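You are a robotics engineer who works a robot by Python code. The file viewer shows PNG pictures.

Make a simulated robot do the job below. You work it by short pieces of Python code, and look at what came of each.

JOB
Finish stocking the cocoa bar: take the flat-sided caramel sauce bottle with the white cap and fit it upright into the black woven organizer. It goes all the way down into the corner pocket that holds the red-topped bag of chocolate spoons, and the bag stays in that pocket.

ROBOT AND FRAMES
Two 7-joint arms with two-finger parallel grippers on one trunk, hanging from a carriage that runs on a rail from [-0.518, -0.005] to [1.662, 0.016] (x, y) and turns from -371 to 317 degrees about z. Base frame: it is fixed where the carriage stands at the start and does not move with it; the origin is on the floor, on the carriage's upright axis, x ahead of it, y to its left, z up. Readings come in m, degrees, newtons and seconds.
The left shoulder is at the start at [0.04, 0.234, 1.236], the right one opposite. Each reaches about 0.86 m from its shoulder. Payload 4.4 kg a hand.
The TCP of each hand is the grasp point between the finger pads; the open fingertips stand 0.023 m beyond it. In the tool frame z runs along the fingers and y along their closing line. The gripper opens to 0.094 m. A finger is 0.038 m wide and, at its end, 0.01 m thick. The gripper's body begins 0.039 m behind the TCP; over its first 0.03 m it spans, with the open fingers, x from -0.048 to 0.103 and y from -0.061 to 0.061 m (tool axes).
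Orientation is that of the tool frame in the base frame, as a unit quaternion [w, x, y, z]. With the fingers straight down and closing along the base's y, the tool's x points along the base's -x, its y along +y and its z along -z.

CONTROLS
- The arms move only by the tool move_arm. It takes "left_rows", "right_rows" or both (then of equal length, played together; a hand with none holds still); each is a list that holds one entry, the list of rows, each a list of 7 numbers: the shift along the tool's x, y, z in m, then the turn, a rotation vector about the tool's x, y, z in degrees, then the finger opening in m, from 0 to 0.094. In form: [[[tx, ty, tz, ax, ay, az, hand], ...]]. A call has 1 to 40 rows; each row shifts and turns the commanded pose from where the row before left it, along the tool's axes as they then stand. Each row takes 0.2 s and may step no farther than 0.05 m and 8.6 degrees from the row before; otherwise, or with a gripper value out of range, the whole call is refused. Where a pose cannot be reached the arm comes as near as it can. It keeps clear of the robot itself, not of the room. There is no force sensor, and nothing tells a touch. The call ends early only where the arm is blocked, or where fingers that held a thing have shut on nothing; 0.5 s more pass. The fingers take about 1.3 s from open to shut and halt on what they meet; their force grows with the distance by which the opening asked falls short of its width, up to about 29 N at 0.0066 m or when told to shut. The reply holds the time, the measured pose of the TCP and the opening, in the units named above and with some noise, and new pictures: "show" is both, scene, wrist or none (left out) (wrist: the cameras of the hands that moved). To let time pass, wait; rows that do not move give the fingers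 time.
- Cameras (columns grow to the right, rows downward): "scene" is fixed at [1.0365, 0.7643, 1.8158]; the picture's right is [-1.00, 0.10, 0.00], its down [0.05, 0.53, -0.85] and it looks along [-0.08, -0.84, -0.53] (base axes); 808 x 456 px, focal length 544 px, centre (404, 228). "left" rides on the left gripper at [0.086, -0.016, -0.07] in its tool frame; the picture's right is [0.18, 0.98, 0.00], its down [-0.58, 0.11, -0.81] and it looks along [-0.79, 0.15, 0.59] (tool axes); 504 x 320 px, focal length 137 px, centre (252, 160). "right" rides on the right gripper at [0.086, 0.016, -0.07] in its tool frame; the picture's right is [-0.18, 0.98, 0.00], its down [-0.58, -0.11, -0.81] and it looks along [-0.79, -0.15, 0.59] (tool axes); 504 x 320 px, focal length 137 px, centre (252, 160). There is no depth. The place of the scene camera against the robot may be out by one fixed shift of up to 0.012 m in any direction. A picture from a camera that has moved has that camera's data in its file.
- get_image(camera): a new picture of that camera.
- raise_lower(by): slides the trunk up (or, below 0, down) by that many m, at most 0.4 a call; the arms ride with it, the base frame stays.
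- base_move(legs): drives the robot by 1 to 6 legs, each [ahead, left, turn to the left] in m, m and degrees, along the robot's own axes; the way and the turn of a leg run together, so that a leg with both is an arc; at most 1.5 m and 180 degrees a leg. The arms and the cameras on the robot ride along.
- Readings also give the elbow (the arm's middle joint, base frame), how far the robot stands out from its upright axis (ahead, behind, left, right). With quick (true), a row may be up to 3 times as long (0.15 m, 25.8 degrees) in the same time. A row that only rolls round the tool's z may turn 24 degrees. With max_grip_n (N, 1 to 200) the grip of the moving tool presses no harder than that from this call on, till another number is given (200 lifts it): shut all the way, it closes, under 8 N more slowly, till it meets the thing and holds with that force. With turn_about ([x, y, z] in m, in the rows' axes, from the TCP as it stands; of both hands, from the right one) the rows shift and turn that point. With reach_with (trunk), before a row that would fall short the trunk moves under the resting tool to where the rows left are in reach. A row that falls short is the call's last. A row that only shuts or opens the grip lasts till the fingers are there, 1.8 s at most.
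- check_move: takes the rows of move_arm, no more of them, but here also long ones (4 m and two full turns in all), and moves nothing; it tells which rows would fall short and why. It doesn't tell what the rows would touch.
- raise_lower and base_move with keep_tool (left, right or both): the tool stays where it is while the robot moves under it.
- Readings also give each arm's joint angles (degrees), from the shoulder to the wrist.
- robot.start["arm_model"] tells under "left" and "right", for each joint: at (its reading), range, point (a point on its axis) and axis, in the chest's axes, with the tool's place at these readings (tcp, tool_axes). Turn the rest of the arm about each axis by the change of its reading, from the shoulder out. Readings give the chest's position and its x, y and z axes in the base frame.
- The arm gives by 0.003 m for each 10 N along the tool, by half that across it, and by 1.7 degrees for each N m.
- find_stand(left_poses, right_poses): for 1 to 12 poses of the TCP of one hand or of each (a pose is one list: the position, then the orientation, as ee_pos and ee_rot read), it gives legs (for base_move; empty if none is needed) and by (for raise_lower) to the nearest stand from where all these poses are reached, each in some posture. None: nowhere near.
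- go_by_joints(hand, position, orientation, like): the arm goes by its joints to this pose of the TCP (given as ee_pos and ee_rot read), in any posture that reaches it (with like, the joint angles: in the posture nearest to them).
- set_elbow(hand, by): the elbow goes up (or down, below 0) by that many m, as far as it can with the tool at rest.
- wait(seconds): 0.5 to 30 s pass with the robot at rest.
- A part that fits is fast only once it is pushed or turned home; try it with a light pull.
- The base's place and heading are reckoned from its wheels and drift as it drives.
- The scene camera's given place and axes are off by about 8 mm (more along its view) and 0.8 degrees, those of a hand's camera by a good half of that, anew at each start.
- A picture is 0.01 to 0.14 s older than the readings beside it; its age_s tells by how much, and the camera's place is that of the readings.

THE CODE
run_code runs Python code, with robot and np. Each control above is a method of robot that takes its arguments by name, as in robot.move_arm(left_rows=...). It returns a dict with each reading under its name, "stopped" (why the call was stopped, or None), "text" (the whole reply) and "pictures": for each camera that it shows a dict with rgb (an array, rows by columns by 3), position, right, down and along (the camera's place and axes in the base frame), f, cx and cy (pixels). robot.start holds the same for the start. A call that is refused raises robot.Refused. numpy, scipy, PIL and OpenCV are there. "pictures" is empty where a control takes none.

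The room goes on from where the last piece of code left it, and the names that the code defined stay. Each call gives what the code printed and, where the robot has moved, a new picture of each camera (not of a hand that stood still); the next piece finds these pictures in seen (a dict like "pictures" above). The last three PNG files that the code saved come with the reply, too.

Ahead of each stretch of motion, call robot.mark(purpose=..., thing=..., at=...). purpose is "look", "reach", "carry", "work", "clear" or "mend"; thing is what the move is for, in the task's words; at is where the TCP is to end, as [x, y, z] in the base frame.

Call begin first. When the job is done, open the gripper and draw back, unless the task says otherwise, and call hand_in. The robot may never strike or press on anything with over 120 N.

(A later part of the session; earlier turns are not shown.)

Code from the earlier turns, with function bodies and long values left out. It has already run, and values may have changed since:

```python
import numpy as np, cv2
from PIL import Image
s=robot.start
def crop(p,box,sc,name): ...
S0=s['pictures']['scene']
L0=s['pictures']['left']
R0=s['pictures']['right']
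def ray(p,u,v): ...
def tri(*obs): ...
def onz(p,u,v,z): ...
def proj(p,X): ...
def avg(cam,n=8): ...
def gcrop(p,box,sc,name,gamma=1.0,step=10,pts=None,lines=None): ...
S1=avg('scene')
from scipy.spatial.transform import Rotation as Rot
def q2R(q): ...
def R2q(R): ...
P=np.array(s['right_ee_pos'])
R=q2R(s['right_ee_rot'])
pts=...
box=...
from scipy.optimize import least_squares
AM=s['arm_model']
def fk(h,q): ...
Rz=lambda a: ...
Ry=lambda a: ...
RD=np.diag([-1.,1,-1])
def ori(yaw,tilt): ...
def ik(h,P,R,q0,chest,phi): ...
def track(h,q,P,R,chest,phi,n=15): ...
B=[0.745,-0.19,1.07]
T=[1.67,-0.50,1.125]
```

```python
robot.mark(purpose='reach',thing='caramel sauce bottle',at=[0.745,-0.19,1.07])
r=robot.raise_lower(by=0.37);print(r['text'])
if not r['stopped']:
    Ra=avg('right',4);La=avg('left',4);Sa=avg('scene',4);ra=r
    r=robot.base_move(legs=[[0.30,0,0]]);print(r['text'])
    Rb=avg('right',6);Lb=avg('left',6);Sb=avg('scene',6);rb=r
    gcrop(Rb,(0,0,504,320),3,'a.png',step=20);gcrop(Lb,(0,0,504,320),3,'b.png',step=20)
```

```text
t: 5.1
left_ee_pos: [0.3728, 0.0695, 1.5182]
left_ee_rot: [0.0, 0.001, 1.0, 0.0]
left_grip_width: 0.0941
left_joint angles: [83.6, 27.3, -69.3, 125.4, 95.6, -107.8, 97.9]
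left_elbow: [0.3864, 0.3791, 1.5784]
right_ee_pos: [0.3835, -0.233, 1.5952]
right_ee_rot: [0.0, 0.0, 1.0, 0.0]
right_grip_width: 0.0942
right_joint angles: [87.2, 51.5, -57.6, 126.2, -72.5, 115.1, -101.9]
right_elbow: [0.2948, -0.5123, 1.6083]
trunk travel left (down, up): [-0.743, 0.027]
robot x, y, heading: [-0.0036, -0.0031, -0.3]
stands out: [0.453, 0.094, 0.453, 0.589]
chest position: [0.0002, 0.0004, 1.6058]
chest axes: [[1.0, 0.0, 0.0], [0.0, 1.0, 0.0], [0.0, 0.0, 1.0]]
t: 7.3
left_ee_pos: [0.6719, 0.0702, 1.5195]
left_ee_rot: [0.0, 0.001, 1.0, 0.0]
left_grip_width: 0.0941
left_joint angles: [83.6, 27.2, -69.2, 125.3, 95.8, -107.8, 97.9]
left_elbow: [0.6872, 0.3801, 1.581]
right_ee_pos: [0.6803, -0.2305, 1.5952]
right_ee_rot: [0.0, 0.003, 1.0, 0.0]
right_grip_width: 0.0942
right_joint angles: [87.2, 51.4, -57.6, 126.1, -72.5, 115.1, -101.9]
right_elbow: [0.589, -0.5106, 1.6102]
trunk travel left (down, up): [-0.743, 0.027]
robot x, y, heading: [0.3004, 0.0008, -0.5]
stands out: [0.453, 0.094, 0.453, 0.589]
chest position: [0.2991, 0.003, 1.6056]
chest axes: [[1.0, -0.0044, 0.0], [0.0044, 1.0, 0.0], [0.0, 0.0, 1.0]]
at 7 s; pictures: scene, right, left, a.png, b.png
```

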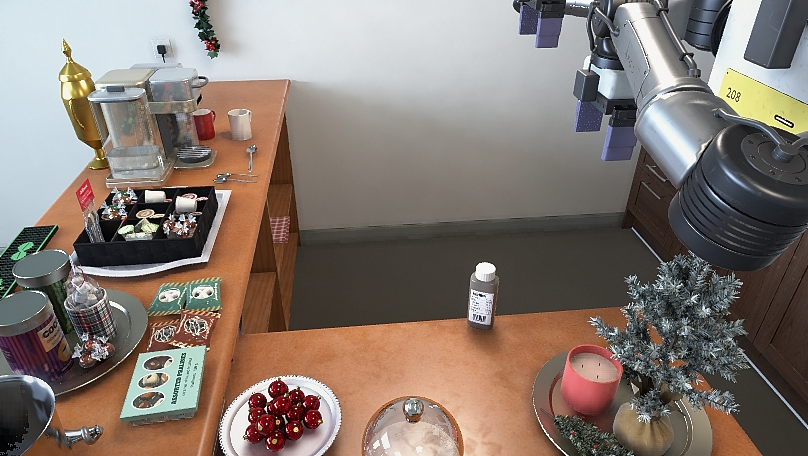

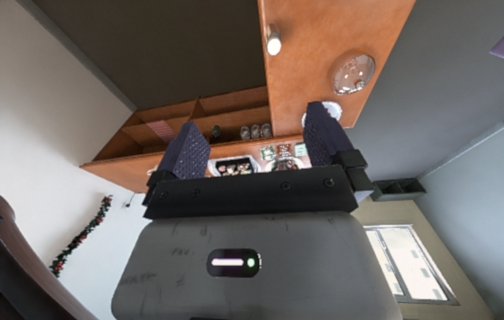

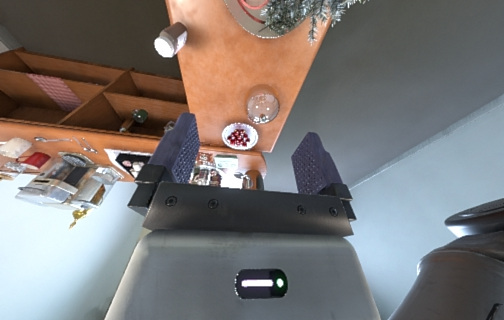

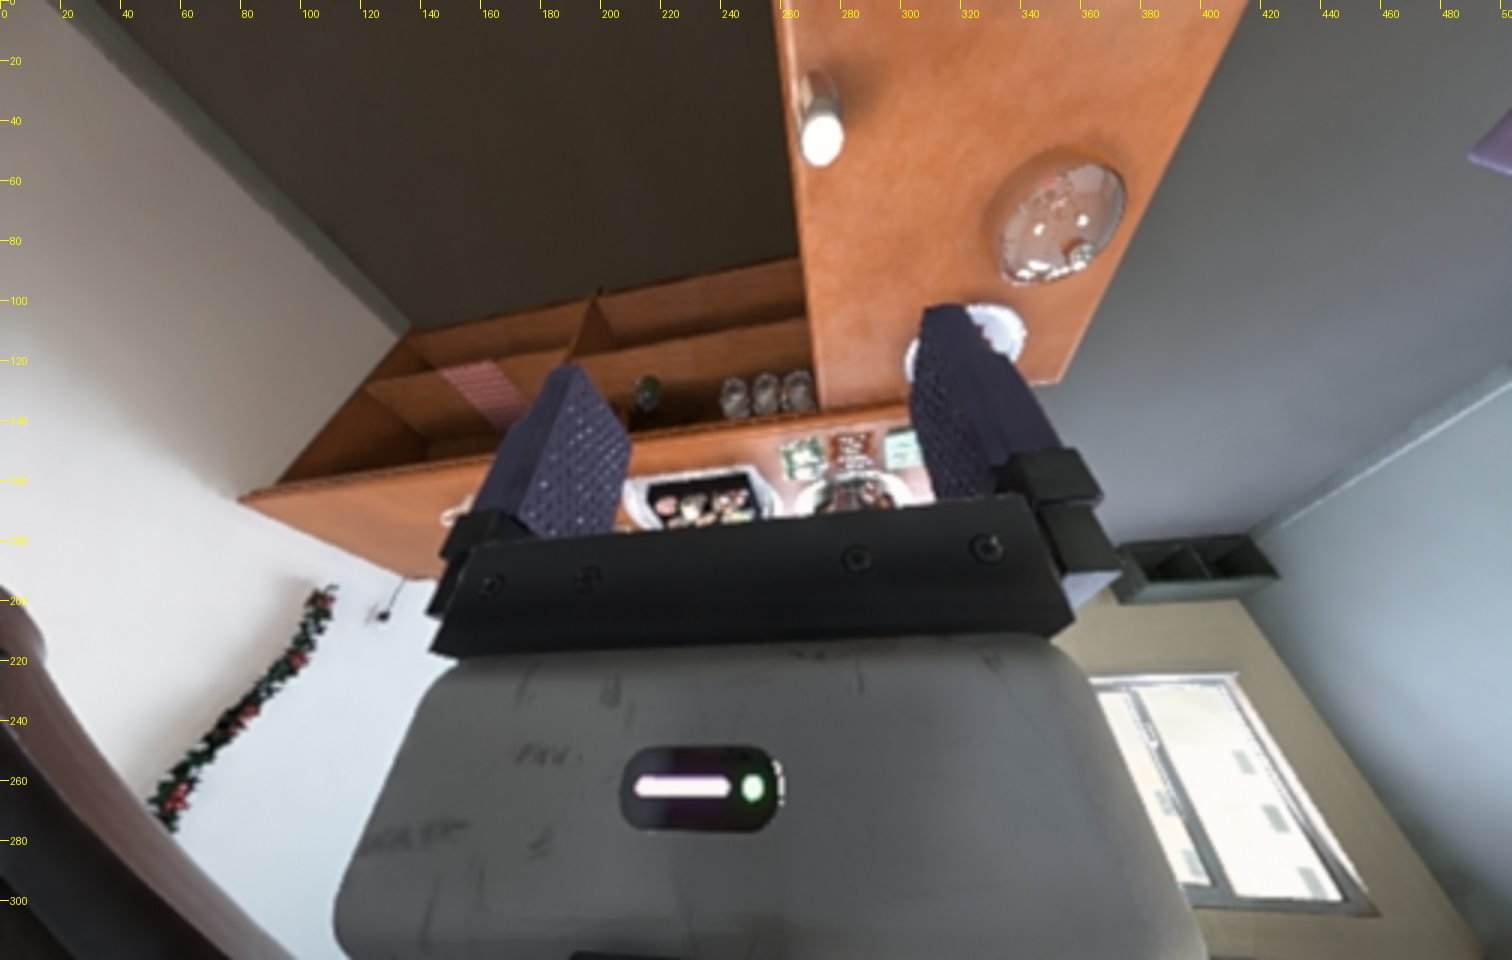

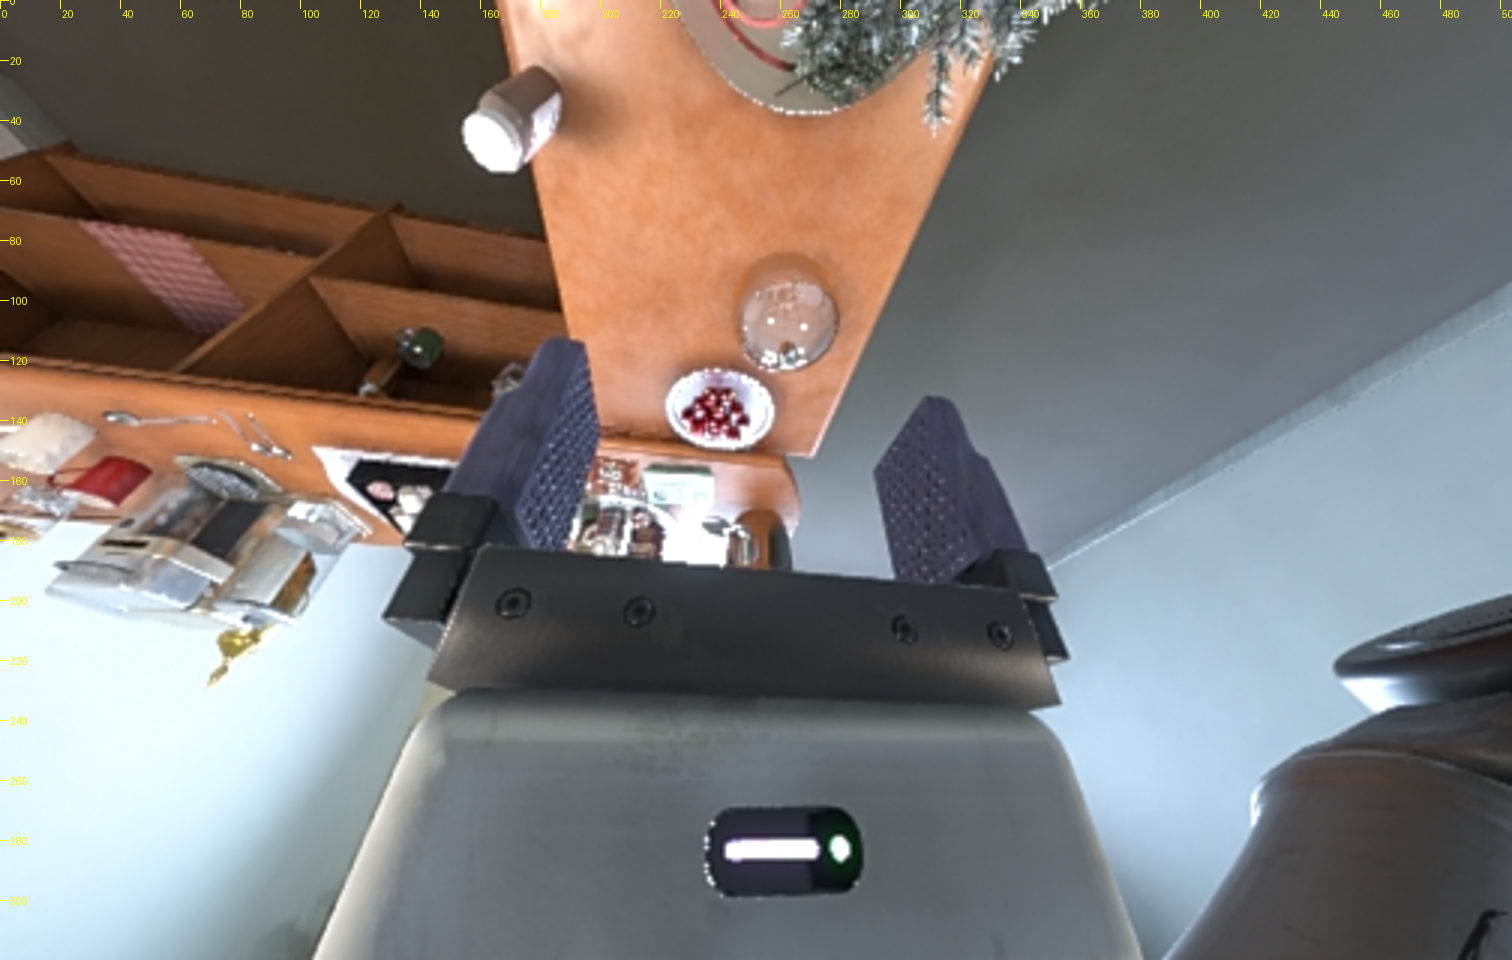

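```python
def tile(items,name):
    ims=[]
    for it in items:
        gcrop(*it[:3],'_t.tmp.png',**(it[3] if len(it)>3 else {}));ims.append(Image.open('_t.tmp.png').copy())
    import os;os.remove('_t.tmp.png')
    W=sum(i.width for i in ims);H=max(i.height for i in ims);o=Image.new('RGB',(W,H));x=0
    for i in ims:o.paste(i,(x,0));x+=i.width
    o.save(name)
def tips(r,h):
    P=np.array(r[h+'_ee_pos']);R=q2R(r[h+'_ee_rot']);w=r[h+'_grip_width']/2
    return np.array([P+R@np.array((x,y,0.023)) for x in(-.019,.019) for y in(-w-.01,-w,w,w+.01)])
tile([(Rb,(250,10,300,70),12),(Lb,(145,10,200,70),12)],'a.png')
tile([(Sb,(500,0,580,60),8,dict(pts=proj(Sb,tips(rb,'right')))),(Sb,(565,90,655,175),8,dict(pts=proj(Sb,tips(rb,'left'))))],'b.png')
tile([(Rb,(130,80,390,230),6,dict(pts=proj(Rb,tips(rb,'right')),gamma=.6))],'c.png')
print(tri((Rb,273.7,47.5),(Lb,163,47.3)))
```

```text
(array([ 0.7519, -0.1731,  1.0973]), [0.0014, 0.0014])
at 7 s; pictures: a.png, b.png, c.png
```

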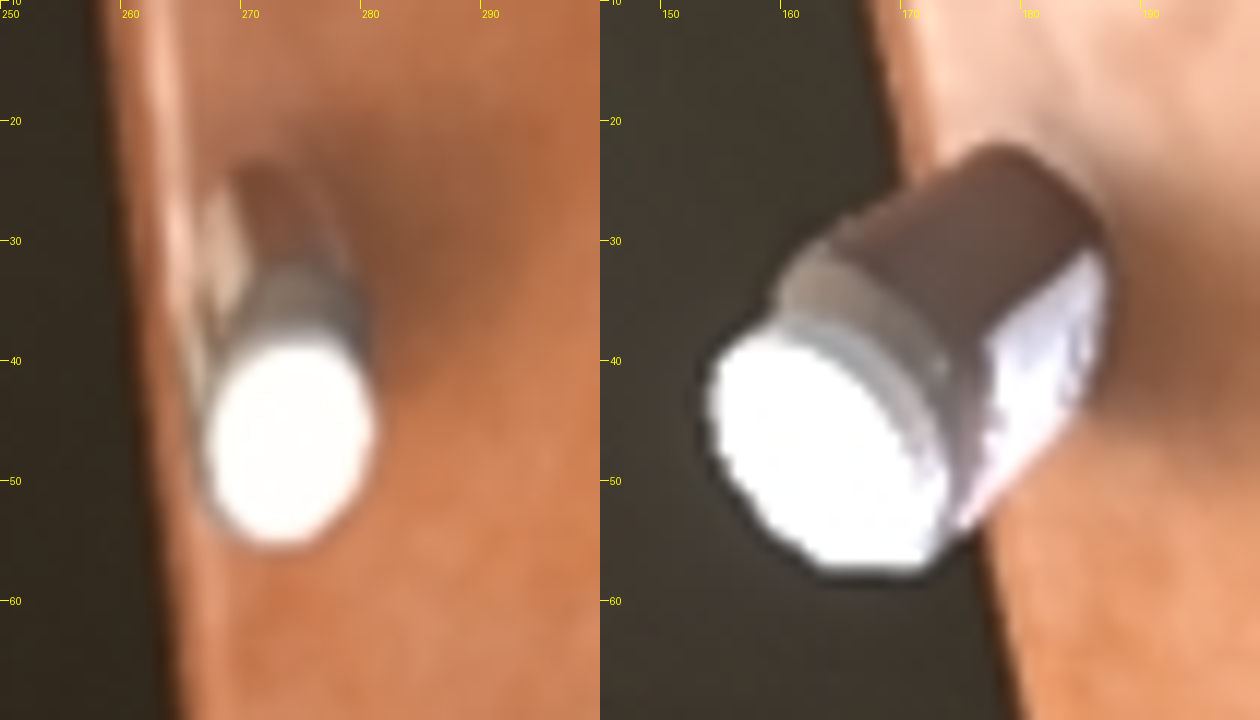

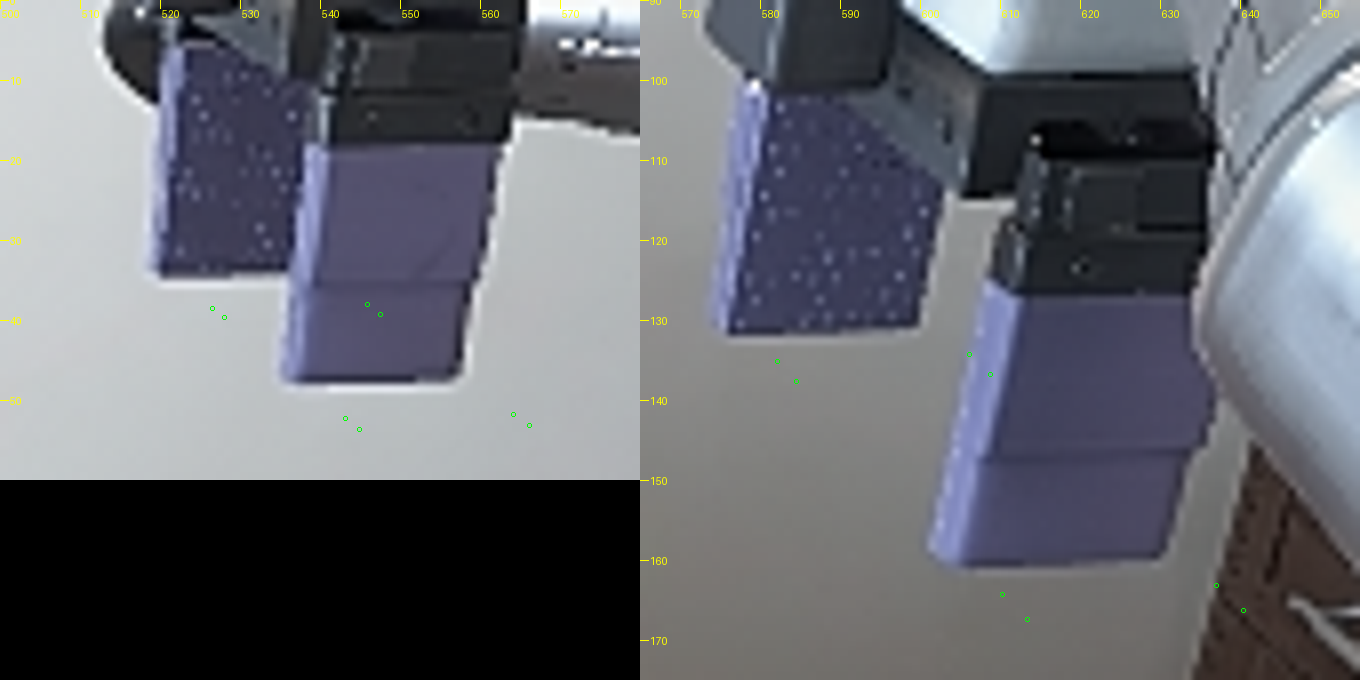

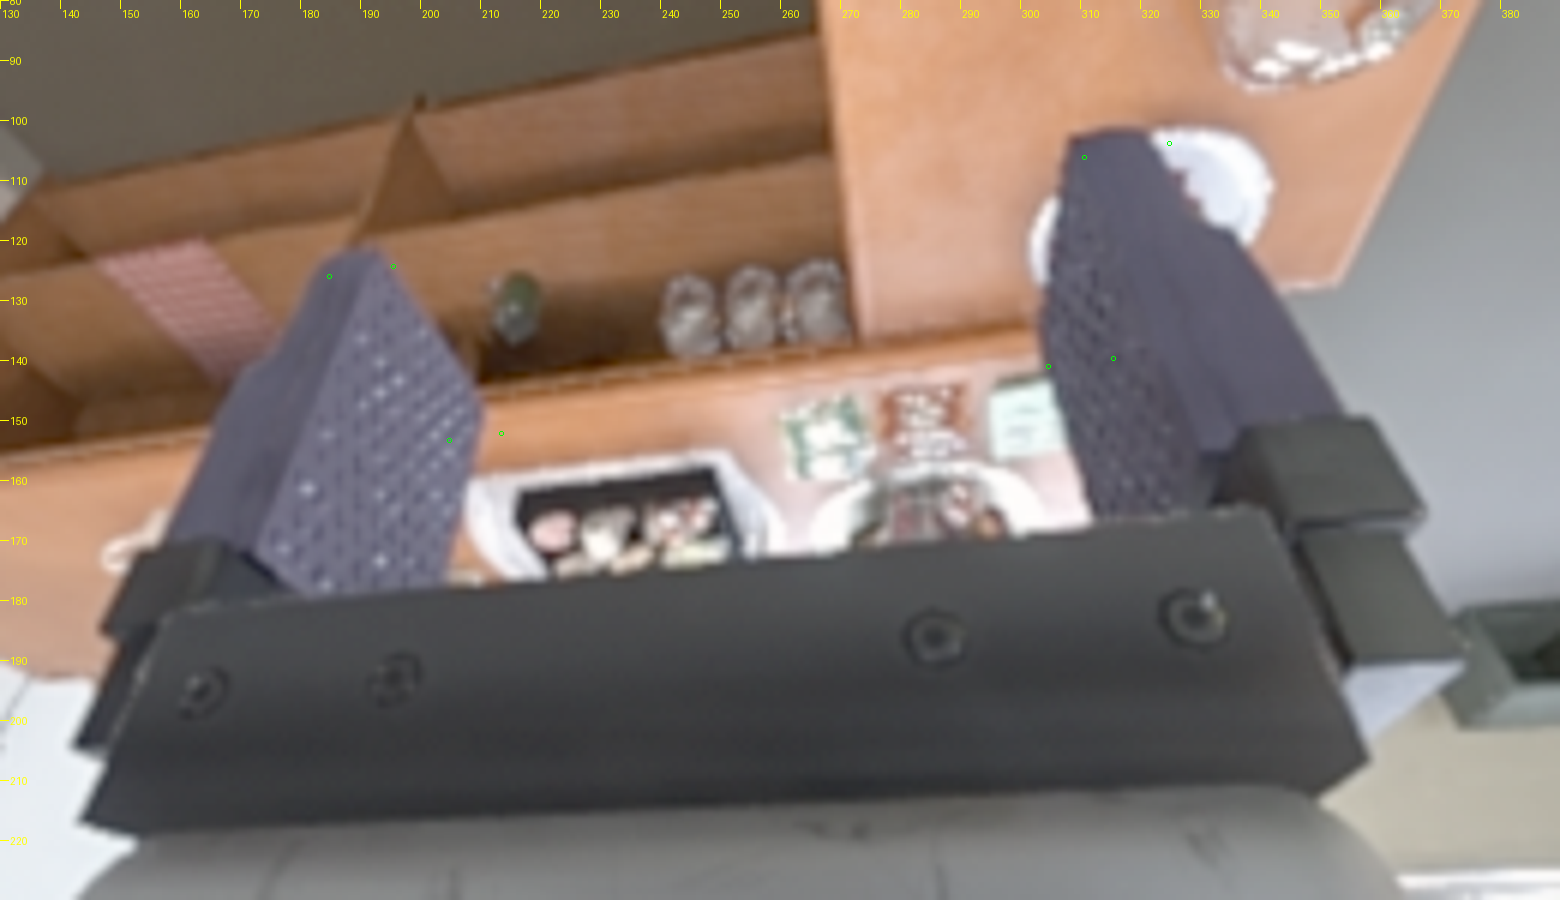

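```python
for p,n in((S0,'scene'),(S1,'scene'),(Sa,'scene'),(Sb,'scene'),(L0,'left'),(La,'left'),(Lb,'left'),(R0,'right'),(Ra,'right'),(Rb,'right')): p['cam']=n
CAL={k:np.zeros(6) for k in('scene','left','right')}
def cal(p,C=None):
    c=(C or CAL)[p['cam']];M=np.array([p['right'],p['down'],p['along']]).T
    M2=M@Rot.from_rotvec(np.radians(c[3:])).as_matrix();q=dict(p)
    q['position']=p['position']+M@c[:3]/1000;q['right'],q['down'],q['along']=M2.T;return q
def TP(r,h,v): return np.array(r[h+'_ee_pos'])+q2R(r[h+'_ee_rot'])@np.array(v)
w=.047
known=[(S1,TP(s,'right',(-.019,w+.01,.023)),648.3,221),(S1,TP(s,'right',(.019,w+.01,.023)),665,220.3),(S1,TP(s,'right',(-.019,-w,.023)),626.5,197.3),
(Sb,TP(rb,'right',(-.019,w+.01,.023)),537,47.8),(Sb,TP(rb,'right',(.019,w+.01,.023)),557.8,47.5),(Sb,TP(rb,'right',(-.019,-w,.023)),520.3,34.5),
(Sb,TP(rb,'left',(-.019,w+.01,.023)),604.5,160.8),(Sb,TP(rb,'left',(.019,w+.01,.023)),630.6,159.8),(Sb,TP(rb,'left',(-.019,-w,.023)),575.8,131.7),(Sb,TP(rb,'left',(.019,-w,.023)),600,131)]
known+=[(R0,TP(s,'right',v),a,b) for v,a,b in[((.019,-w,.023),192,121),((-.019,-w,.023),211,148),((.019,w,.023),308,102.3),((-.019,w,.023),303,137.5)]]
known+=[(L0,TP(s,'left',v),a,b) for v,a,b in[((.019,-w,.023),194.5,113.5),((-.019,-w,.023),200.5,144.5),((.019,w,.023),308.5,131.5),((-.019,w,.023),291,157)]]
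feat={'cap':[(Rb,274,47.5),(Lb,163.2,47.7),(S1,485.8,268)],
'candle':[(L0,233,169),(R0,384,127.3),(S0,594.5,363.8)],
'gold':[(L0,64.7,291.7),(Lb,69.5,228),(S0,63.5,38.5)],
'corner':[(R0,86.7,217.3),(Rb,79,166.7),(S0,290.5,79.5)],
'tray':[(Lb,104,149),(S1,231.7,190)],
'knob':[(Lb,262.5,117.5),(Rb,360.5,85),(S1,413,410)],
'redmug':[(L0,30.7,228.7),(Lb,36.5,160),(S0,203.5,125)],
'wmug':[(Lb,16,147.5),(S0,240,125)],
}
def ba(show=True):
    names=list(feat);X0=np.array([tri(*[(cal(p),u,v) for p,u,v in feat[n]])[0] for n in names])
    sg={'scene':[9,9,12,.5,.5,.5],'left':[3,3,4,.3,.3,.3],'right':[3,3,4,.3,.3,.3]}
    def f(x):
        C=dict(zip(('scene','left','right'),x[:18].reshape(3,6)));X=x[18:].reshape(-1,3)/1000;o=[];cache={}
        def cc(p):
            if id(p) not in cache: cache[id(p)]=cal(p,C)
            return cache[id(p)]
        for k in C:o+=list(C[k]/sg[k])
        for p,P,u,v in known:o+=list((proj(cc(p),P)-[u,v])/.7)
        for n,P in zip(names,X):
            for p,u,v in feat[n]:o+=list((proj(cc(p),P)-[u,v])/.7)
        return np.array(o)
    o=least_squares(f,np.r_[CAL['scene'],CAL['left'],CAL['right'],X0.ravel()*1000],loss='soft_l1',f_scale=2)
    CAL.update(zip(('scene','left','right'),o.x[:18].reshape(3,6)));X=dict(zip(names,o.x[18:].reshape(-1,3)/1000))
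    if show:
        print(CAL);print([tuple((proj(cal(p),P)-[u,v]).round(1).tolist()) for p,P,u,v in known])
        for n in names:print(n,X[n],[tuple((proj(cal(p),X[n])-[u,v]).round(1).tolist()) for p,u,v in feat[n]])
    return X
X=ba()
Sc=cal(S1)
for z in(.93,.94,.95):print(z,onz(Sc,480,317,z),onz(cal(Lb),170.5,25,z),onz(cal(Rb),260.5,35,z),'base front',onz(Sc,479.5,329,z))
a=onz(Sc,468.8,320.5,.955);b=onz(Sc,490.3,325,.955);print(a,b,np.degrees(np.arctan2(*(a-b)[[1,0]])))
def mkrows(P0,R0_,poses,g):
    rows=[];P=np.array(P0);R=R0_
    for i,(p,r_) in enumerate(poses):
        rows.append([*map(float,R.T@(p-P)),*map(float,np.degrees(Rot.from_matrix(R.T@r_).as_rotvec())),float(g[i] if hasattr(g,'__len__') else g)]);P,R=p,r_
    return rows
def line(P0,R0_,P1,R1,n,ease=True):
    rv=Rot.from_matrix(R1@R0_.T).as_rotvec();t=np.arange(1,n+1)/n
    if ease:t=.5*t+.5*(3*t*t-2*t**3)
    return [(np.array(P0)+(np.array(P1)-P0)*k,Rot.from_rotvec(rv*k).as_matrix()@R0_) for k in t]
def pose(r,h='right'):return np.array(r[h+'_ee_pos']),q2R(r[h+'_ee_rot'])
P,R=pose(rb)
for yaw in(66,-114):
  for tilt in(10,20):
    Rg=ori(yaw,tilt);G=X['cap']-[0,0,.026];pre=G-Rg[:,2]*.11
    c=robot.check_move(right_rows=[mkrows(P,R,line(P,R,pre,Rg,18)+line(pre,Rg,G,Rg,5),.094)]);print(yaw,tilt,c['text'])
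```

```text
{'scene': array([ 7.5348,  6.4346,  0.7651, -0.2148,  0.3943, -0.0598]), 'left': array([ 0.8426, -3.7889, -1.0614, -0.4089, -0.0249, -0.0792]), 'right': array([ 2.1791,  4.1755,  1.4217, -0.0306, -0.2938, -0.1428])}
[(-0.3, -0.4), (-0.2, -0.6), (-0.0, 0.0), (0.1, 0.3), (0.5, 0.1), (0.3, -0.1), (-0.6, 0.2), (0.3, 0.1), (0.1, 0.0), (0.1, -0.1), (0.3, -0.3), (0.2, 1.5), (-0.0, -0.6), (-0.4, 0.4), (0.5, -0.4), (0.0, 1.4), (0.1, -0.7), (-0.5, -0.1)]
cap [ 0.7525 -0.1712  1.1028] [(1.0, -0.6), (-0.6, -0.1), (-0.8, 0.0)]
candle [0.5834 0.0608 1.0312] [(-0.2, 0.4), (-0.6, 0.4), (0.8, 0.5)]
gold [ 1.888  -1.0384  1.4112] [(-0.8, 0.0), (0.5, 0.8), (-0.0, 0.4)]
corner [ 1.3175 -1.9598  0.9914] [(-0.9, 0.5), (0.6, 0.0), (-0.1, 0.4)]
tray [ 1.4026 -0.7506  1.0201] [(0.1, -0.2), (-0.0, -0.1)]
knob [0.9509 0.1709 1.0767] [(0.2, 0.3), (-0.1, -0.8), (-0.2, -0.1)]
redmug [ 1.5815 -1.2423  1.0461] [(0.0, -0.6), (0.3, 0.1), (0.2, -0.5)]
wmug [ 1.4442 -1.2222  1.0473] [(0.0, -0.1), (-0.0, -0.1)]
0.93 [ 0.7421 -0.2062  0.93  ] [ 0.7408 -0.2035  0.93  ] [ 0.7497 -0.2135  0.93  ] base front [ 0.7524 -0.165   0.93  ]
0.94 [ 0.7453 -0.1952  0.94  ] [ 0.7384 -0.1996  0.94  ] [ 0.7477 -0.2135  0.94  ] base front [ 0.7556 -0.1544  0.94  ]
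0.95 [ 0.7486 -0.1841  0.95  ] [ 0.736  -0.1956  0.95  ] [ 0.7456 -0.2135  0.95  ] base front [ 0.7587 -0.1438  0.95  ]
[ 0.7789 -0.1691  0.955 ] [ 0.7326 -0.1492  0.955 ] -23.231592250175083
66 10 every row is in reach
66 20 every row is in reach
-114 10 every row is in reach
-114 20 every row is in reach
at 7 s; pictures: scene
```

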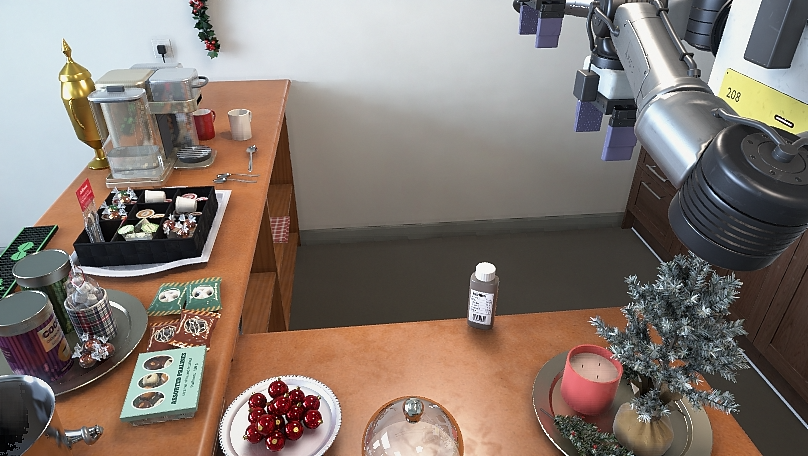

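```python
def onax(p,u,v,ax,val):
    o,d=ray(p,u,v);return o+d*(val-o[ax])/d[ax]
print('block corner',onax(Sc,634,183.3,0,.3833+.048)-s['right_ee_pos'],onax(Sc,638,168,0,.3833+.048)-s['right_ee_pos'])
print('rail corner',onz(Sc,650.3,193,1.2251+.039)-s['right_ee_pos'])
for z in(1.07,1.08):
    print(z,{n:onz(Sc,u,v,z)[:2].round(3).tolist() for n,(u,v) in dict(NL=(73.2,244.3),NR=(193.5,238.5),FR=(213.7,186.2),FL=(113,190.5),pNR=(111,242.2),pFR=(125,220)).items()})
    a=onz(Sc,89.5,238,z);b=onz(Sc,100,224,z);print(a,b,onax(Sc,76,192.5,1,a[1]),onax(Sc,87.5,178,1,b[1]))
print('org corner',tri((Sc,213.7,186.2),(cal(Lb),115,160.5),(cal(Rb),216,168)))
print('tins',onz(Sc,41,265,1.16),onz(Sc,18,310,1.16),'coffee',onz(Sc,107,186,1.0),onz(Sc,160,185,1.0))
cx,cy,cz=X['cap']
for n,(u,v),dy in(('cap bottom',(485.5,281.7),.021),('shoulder',(482,283.5),.021),('label top',(482.5,291.5),.022),('label bottom',(479.5,322.7),.022),('base',(479.5,329),.022)):print(n,onax(Sc,u,v,1,cy+dy))
tile([(Rb,(200,145,270,185),10),(Lb,(95,135,165,190),10)],'a.png')
```

```text
block corner [0.048  0.0164 0.0477] [0.048  0.0166 0.084 ]
rail corner [0.0243 0.0463 0.039 ]
1.07 {'NL': [1.715, -0.405], 'NR': [1.43, -0.404], 'FR': [1.434, -0.683], 'FL': [1.715, -0.682], 'pNR': [1.627, -0.406], 'pFR': [1.627, -0.511]}
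[ 1.6862 -0.4303  1.07  ] [ 1.6847 -0.4963  1.07  ] [ 1.6796 -0.4303  1.1973] [ 1.677  -0.4963  1.2019]
1.08 {'NL': [1.705, -0.389], 'NR': [1.425, -0.388], 'FR': [1.429, -0.663], 'FL': [1.706, -0.662], 'pNR': [1.619, -0.39], 'pFR': [1.619, -0.494]}
[ 1.6773 -0.4141  1.08  ] [ 1.6758 -0.4792  1.08  ] [ 1.6708 -0.4141  1.2056] [ 1.6682 -0.4792  1.2101]
org corner (array([ 1.4318, -0.6711,  1.0804]), [0.0042, 0.0023, 0.0033])
tins [ 1.6649 -0.1902  1.16  ] [ 1.6429 -0.0499  1.16  ] coffee [ 1.8092 -0.8522  1.    ] [ 1.6442 -0.8438  1.    ]
cap bottom [ 0.7545 -0.1502  1.0815]
shoulder [ 0.7619 -0.1502  1.0771]
label top [ 0.7592 -0.1492  1.0555]
label bottom [ 0.7587 -0.1492  0.9643]
base [ 0.7571 -0.1492  0.9449]
at 7 s; pictures: a.png
```

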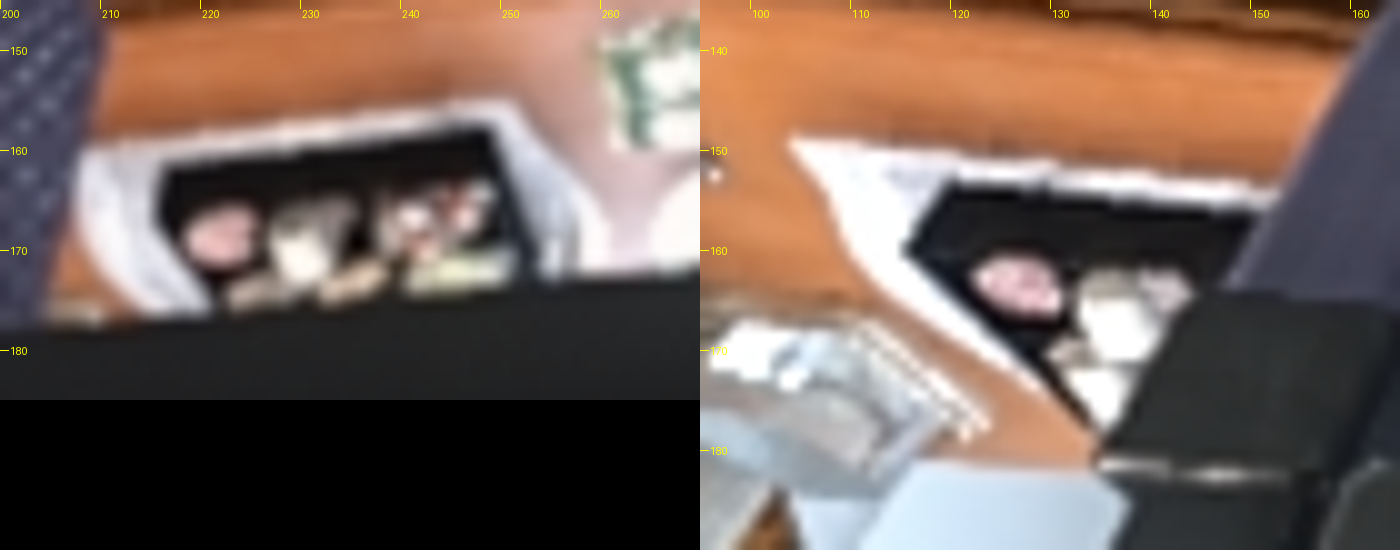

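```python
YAW=66.7;TILT=20
Rg=ori(YAW,TILT);hd=Rz(YAW)@np.array([1.,0,0])
G=X['cap']-[0,0,.029]-hd*.007;pre=G-Rg[:,2]*.095
P,R=pose(rb)
robot.mark(purpose='reach',thing='caramel sauce bottle',at=G.tolist())
r=robot.move_arm(right_rows=[mkrows(P,R,line(P,R,pre,Rg,15),.094)]);print(r['text']);rc=r
print(pre,R2q(Rg))
def snap(cam,n=6):
    p=avg(cam,n);p['cam']=cam;return p
Rc=snap('right');Scn=snap('scene');Lc=snap('left')
def rrect(c,yaw,W,T,rad,z,n=6):
    o=[]
    for k,(sx,sy) in enumerate([(1,1),(-1,1),(-1,-1),(1,-1)]):
        for a in np.linspace(0,np.pi/2,n)+k*np.pi/2:o.append([sx*(T/2-rad)+rad*np.cos(a),sy*(W/2-rad)+rad*np.sin(a),0])
    o.append(o[0]);return np.array(o)@Rz(yaw).T+[c[0],c[1],z]
def bottle_lines(c,yaw,W=.066,T=.044,H=.16,D=.043):
    return [rrect(c,yaw,D,D,D/2,c[2]),rrect(c,yaw,D,D,D/2,c[2]-.022),rrect(c,yaw,W,T,.01,c[2]-.032),rrect(c,yaw,W,T,.01,c[2]-H)]
gcrop(Rc,(140,0,380,200),5,'a.png',lines=[proj(cal(Rc),l) for l in bottle_lines(X['cap'],YAW)])
gcrop(Rc,(180,0,320,140),8,'b.png')
```

```text
t: 10.9
left_ee_pos: [0.6731, 0.0709, 1.5201]
left_ee_rot: [0.0, 0.002, 1.0, 0.0]
left_grip_width: 0.0941
left_joint angles: [83.5, 27.3, -69.3, 125.4, 95.6, -107.8, 97.9]
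left_elbow: [0.6872, 0.3801, 1.581]
right_ee_pos: [0.7389, -0.2077, 1.1621]
right_ee_rot: [0.145, -0.542, 0.822, 0.094]
right_grip_width: 0.0942
right_joint angles: [79.3, 44.2, -127.9, 104.6, -117.3, 29.6, -172.3]
right_elbow: [0.6124, -0.4736, 1.5348]
right joints allow a turn about the tool's z of: [360.0, -20.0]
trunk travel left (down, up): [-0.743, 0.027]
robot x, y, heading: [0.2972, 0.0035, -0.5]
stands out: [0.504, 0.094, 0.453, 0.561]
chest position: [0.2994, 0.0032, 1.6074]
chest axes: [[1.0, -0.0044, 0.0], [0.0044, 1.0, 0.0], [0.0, 0.0, 1.0]]
[ 0.7369 -0.2074  1.1631] [0.14505317286566397, -0.5414000203822196, 0.8226374221509051, 0.09546343094949815]
at 11 s; pictures: scene, right, a.png, b.png
```

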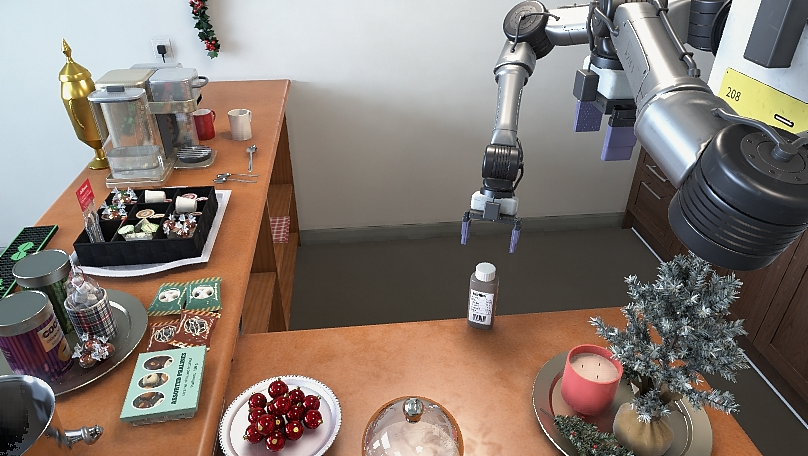

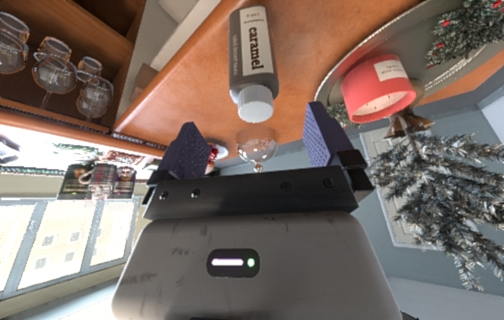

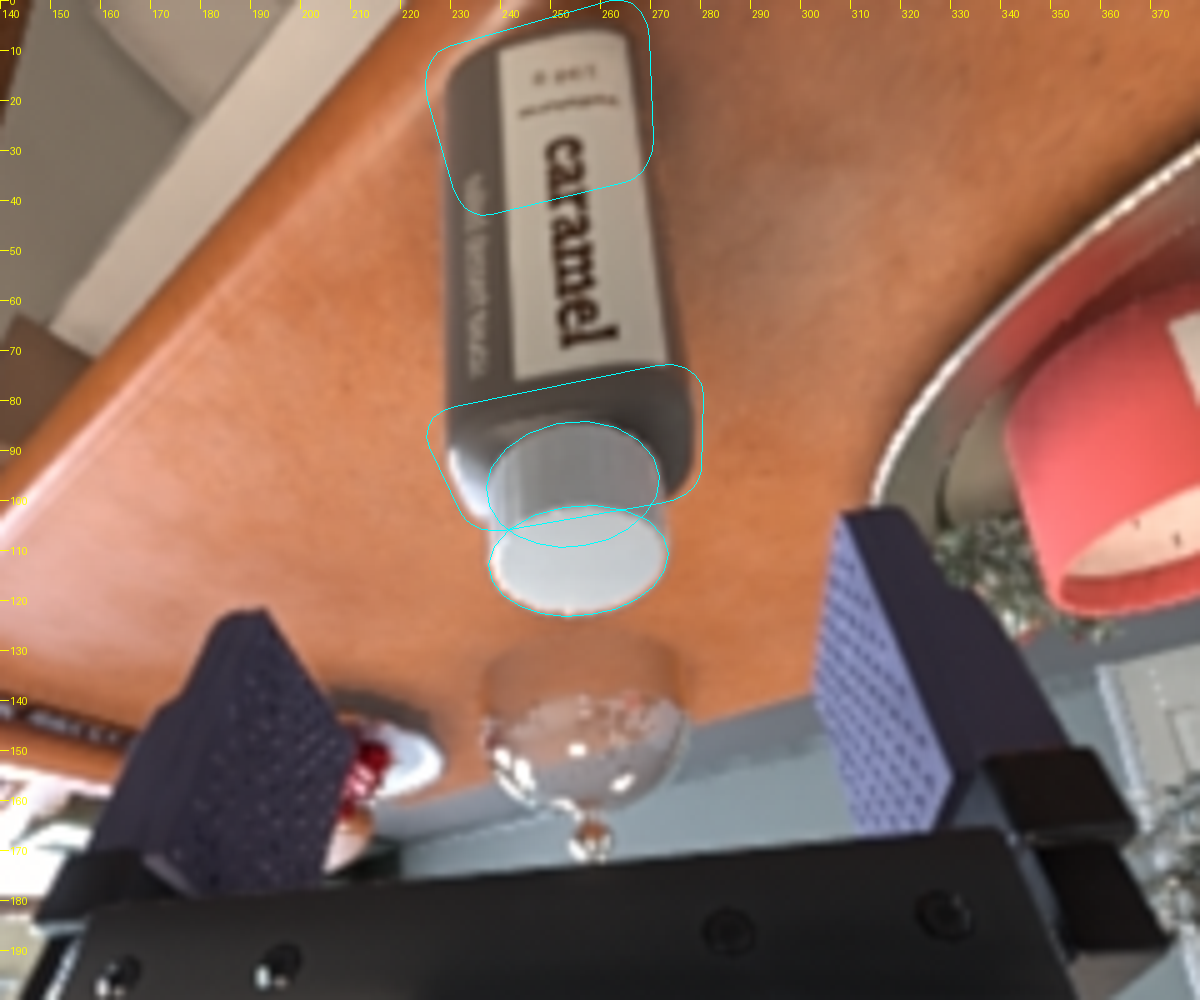

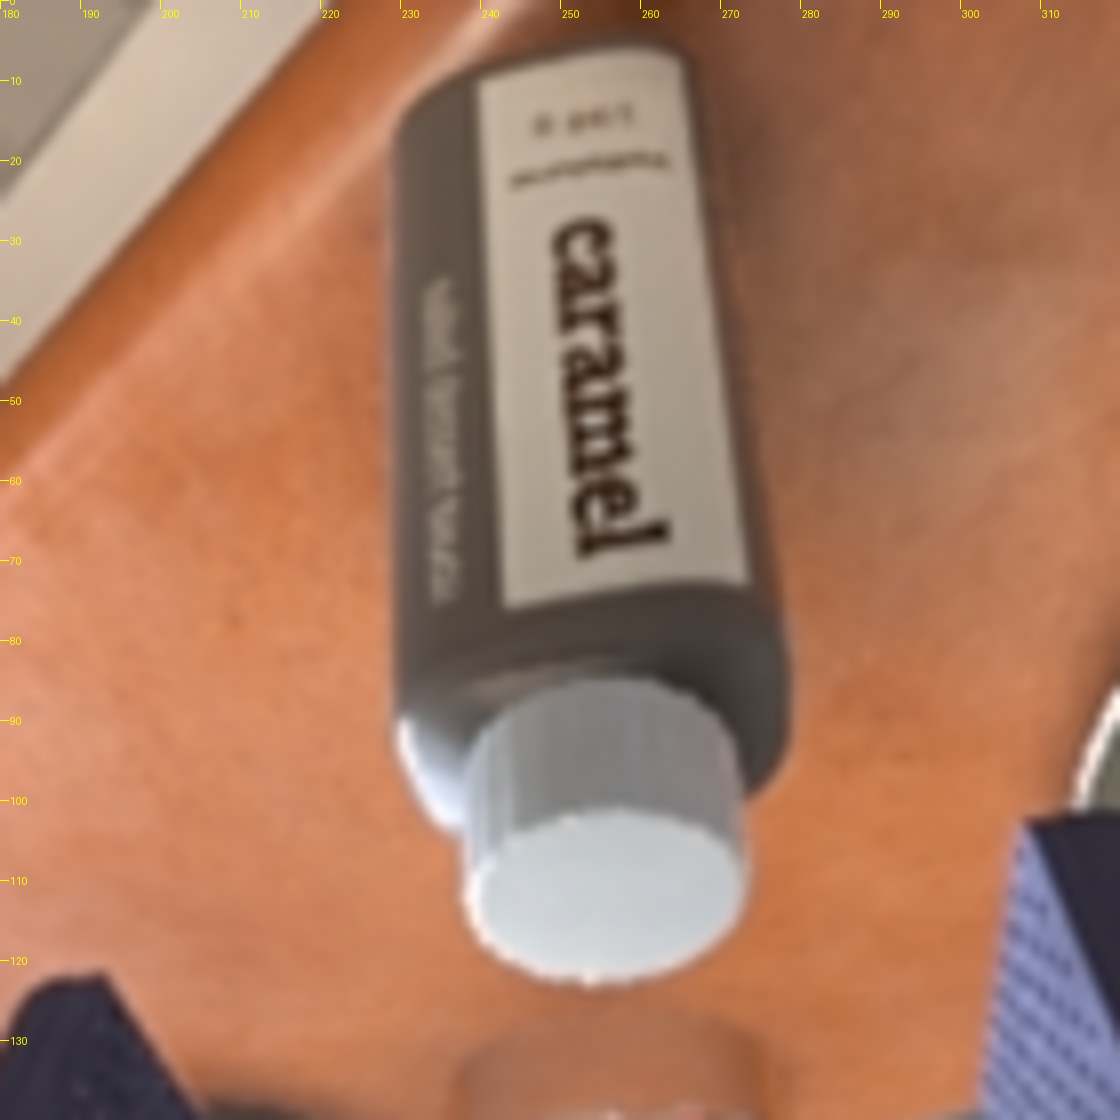

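```python
feat['cap'].append((Rc,255.6,112.3));feat['knob'].append((Rc,258,168.5))
X=ba(False);print(X['cap'],CAL)
gcrop(Rc,(180,0,320,140),6,'b.png',lines=[proj(cal(Rc),l) for l in bottle_lines(X['cap'],YAW,W=.06,T=.041)])
G=X['cap']-[0,0,.029]-hd*.007
P,R=pose(rc)
rows=mkrows(P,R,line(P,R,G,Rg,6),.094)
print(robot.check_move(right_rows=[rows])['text'])
r=robot.move_arm(right_rows=[rows]);print(r['text'],G)
rd=r;Rd=snap('right')
if not r['stopped'] and np.linalg.norm(pose(r)[0]-G)<.004:
    r=robot.move_arm(right_rows=[[[0,0,0,0,0,0,0.0]]]);print(r['text'])
    re_=r;Re=snap('right');Se=snap('scene')
    tile([(Rd,(160,0,350,200),4),(Re,(160,0,350,200),4,dict(lines=[proj(cal(Re),l) for l in bottle_lines(X['cap'],YAW,W=.06,T=.041)]))],'a.png')
    tile([(S1,(440,220,530,340),7),(Se,(440,220,530,340),7)],'c.png')
```

```text
[ 0.7523 -0.1718  1.1017] {'scene': array([ 7.466 ,  6.1055,  0.8924, -0.2319,  0.3999, -0.0531]), 'left': array([ 0.8843, -3.731 , -1.1115, -0.3871, -0.0427, -0.0572]), 'right': array([ 2.1326,  4.2529,  1.502 ,  0.0095, -0.2707, -0.1503])}
every row is in reach
t: 12.6
left_ee_pos: [0.6732, 0.0708, 1.5203]
left_ee_rot: [0.0, 0.002, 1.0, 0.0]
left_grip_width: 0.0941
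left_joint angles: [83.6, 27.3, -69.3, 125.3, 95.7, -107.8, 97.9]
left_elbow: [0.6872, 0.3801, 1.581]
right_ee_pos: [0.7481, -0.1792, 1.0723]
right_ee_rot: [0.145, -0.542, 0.822, 0.094]
right_grip_width: 0.0942
right_joint angles: [68.3, 34.4, -126.3, 88.9, -119.0, 23.7, -172.0]
right_elbow: [0.6329, -0.4265, 1.4711]
right joints allow a turn about the tool's z of: [360.0, -30.0]
trunk travel left (down, up): [-0.743, 0.027]
robot x, y, heading: [0.2972, 0.0035, -0.5]
stands out: [0.514, 0.094, 0.453, 0.51]
chest position: [0.2994, 0.0031, 1.6074]
chest axes: [[1.0, -0.0044, 0.0], [0.0044, 1.0, -0.0001], [0.0, 0.0001, 1.0]] [ 0.7495 -0.1782  1.0727]
t: 14.0
left_ee_pos: [0.6732, 0.0709, 1.5203]
left_ee_rot: [0.0, 0.001, 1.0, 0.0]
left_grip_width: 0.0941
left_joint angles: [83.5, 27.3, -69.3, 125.3, 95.7, -107.8, 97.9]
left_elbow: [0.6872, 0.3801, 1.581]
right_ee_pos: [0.7481, -0.1789, 1.0725]
right_ee_rot: [0.145, -0.541, 0.823, 0.096]
right_grip_width: 0.0616
right_joint angles: [68.3, 34.4, -126.3, 88.9, -118.9, 23.7, -172.1]
right_elbow: [0.6326, -0.422, 1.4698]
right joints allow a turn about the tool's z of: [360.0, -30.0]
trunk travel left (down, up): [-0.743, 0.027]
robot x, y, heading: [0.2972, 0.0035, -0.5]
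stands out: [0.499, 0.094, 0.453, 0.509]
chest position: [0.2994, 0.0032, 1.6074]
chest axes: [[1.0, -0.0044, 0.0], [0.0044, 1.0, 0.0], [0.0, 0.0, 1.0]]
at 14 s; pictures: scene, right, b.png, a.png, c.png
```

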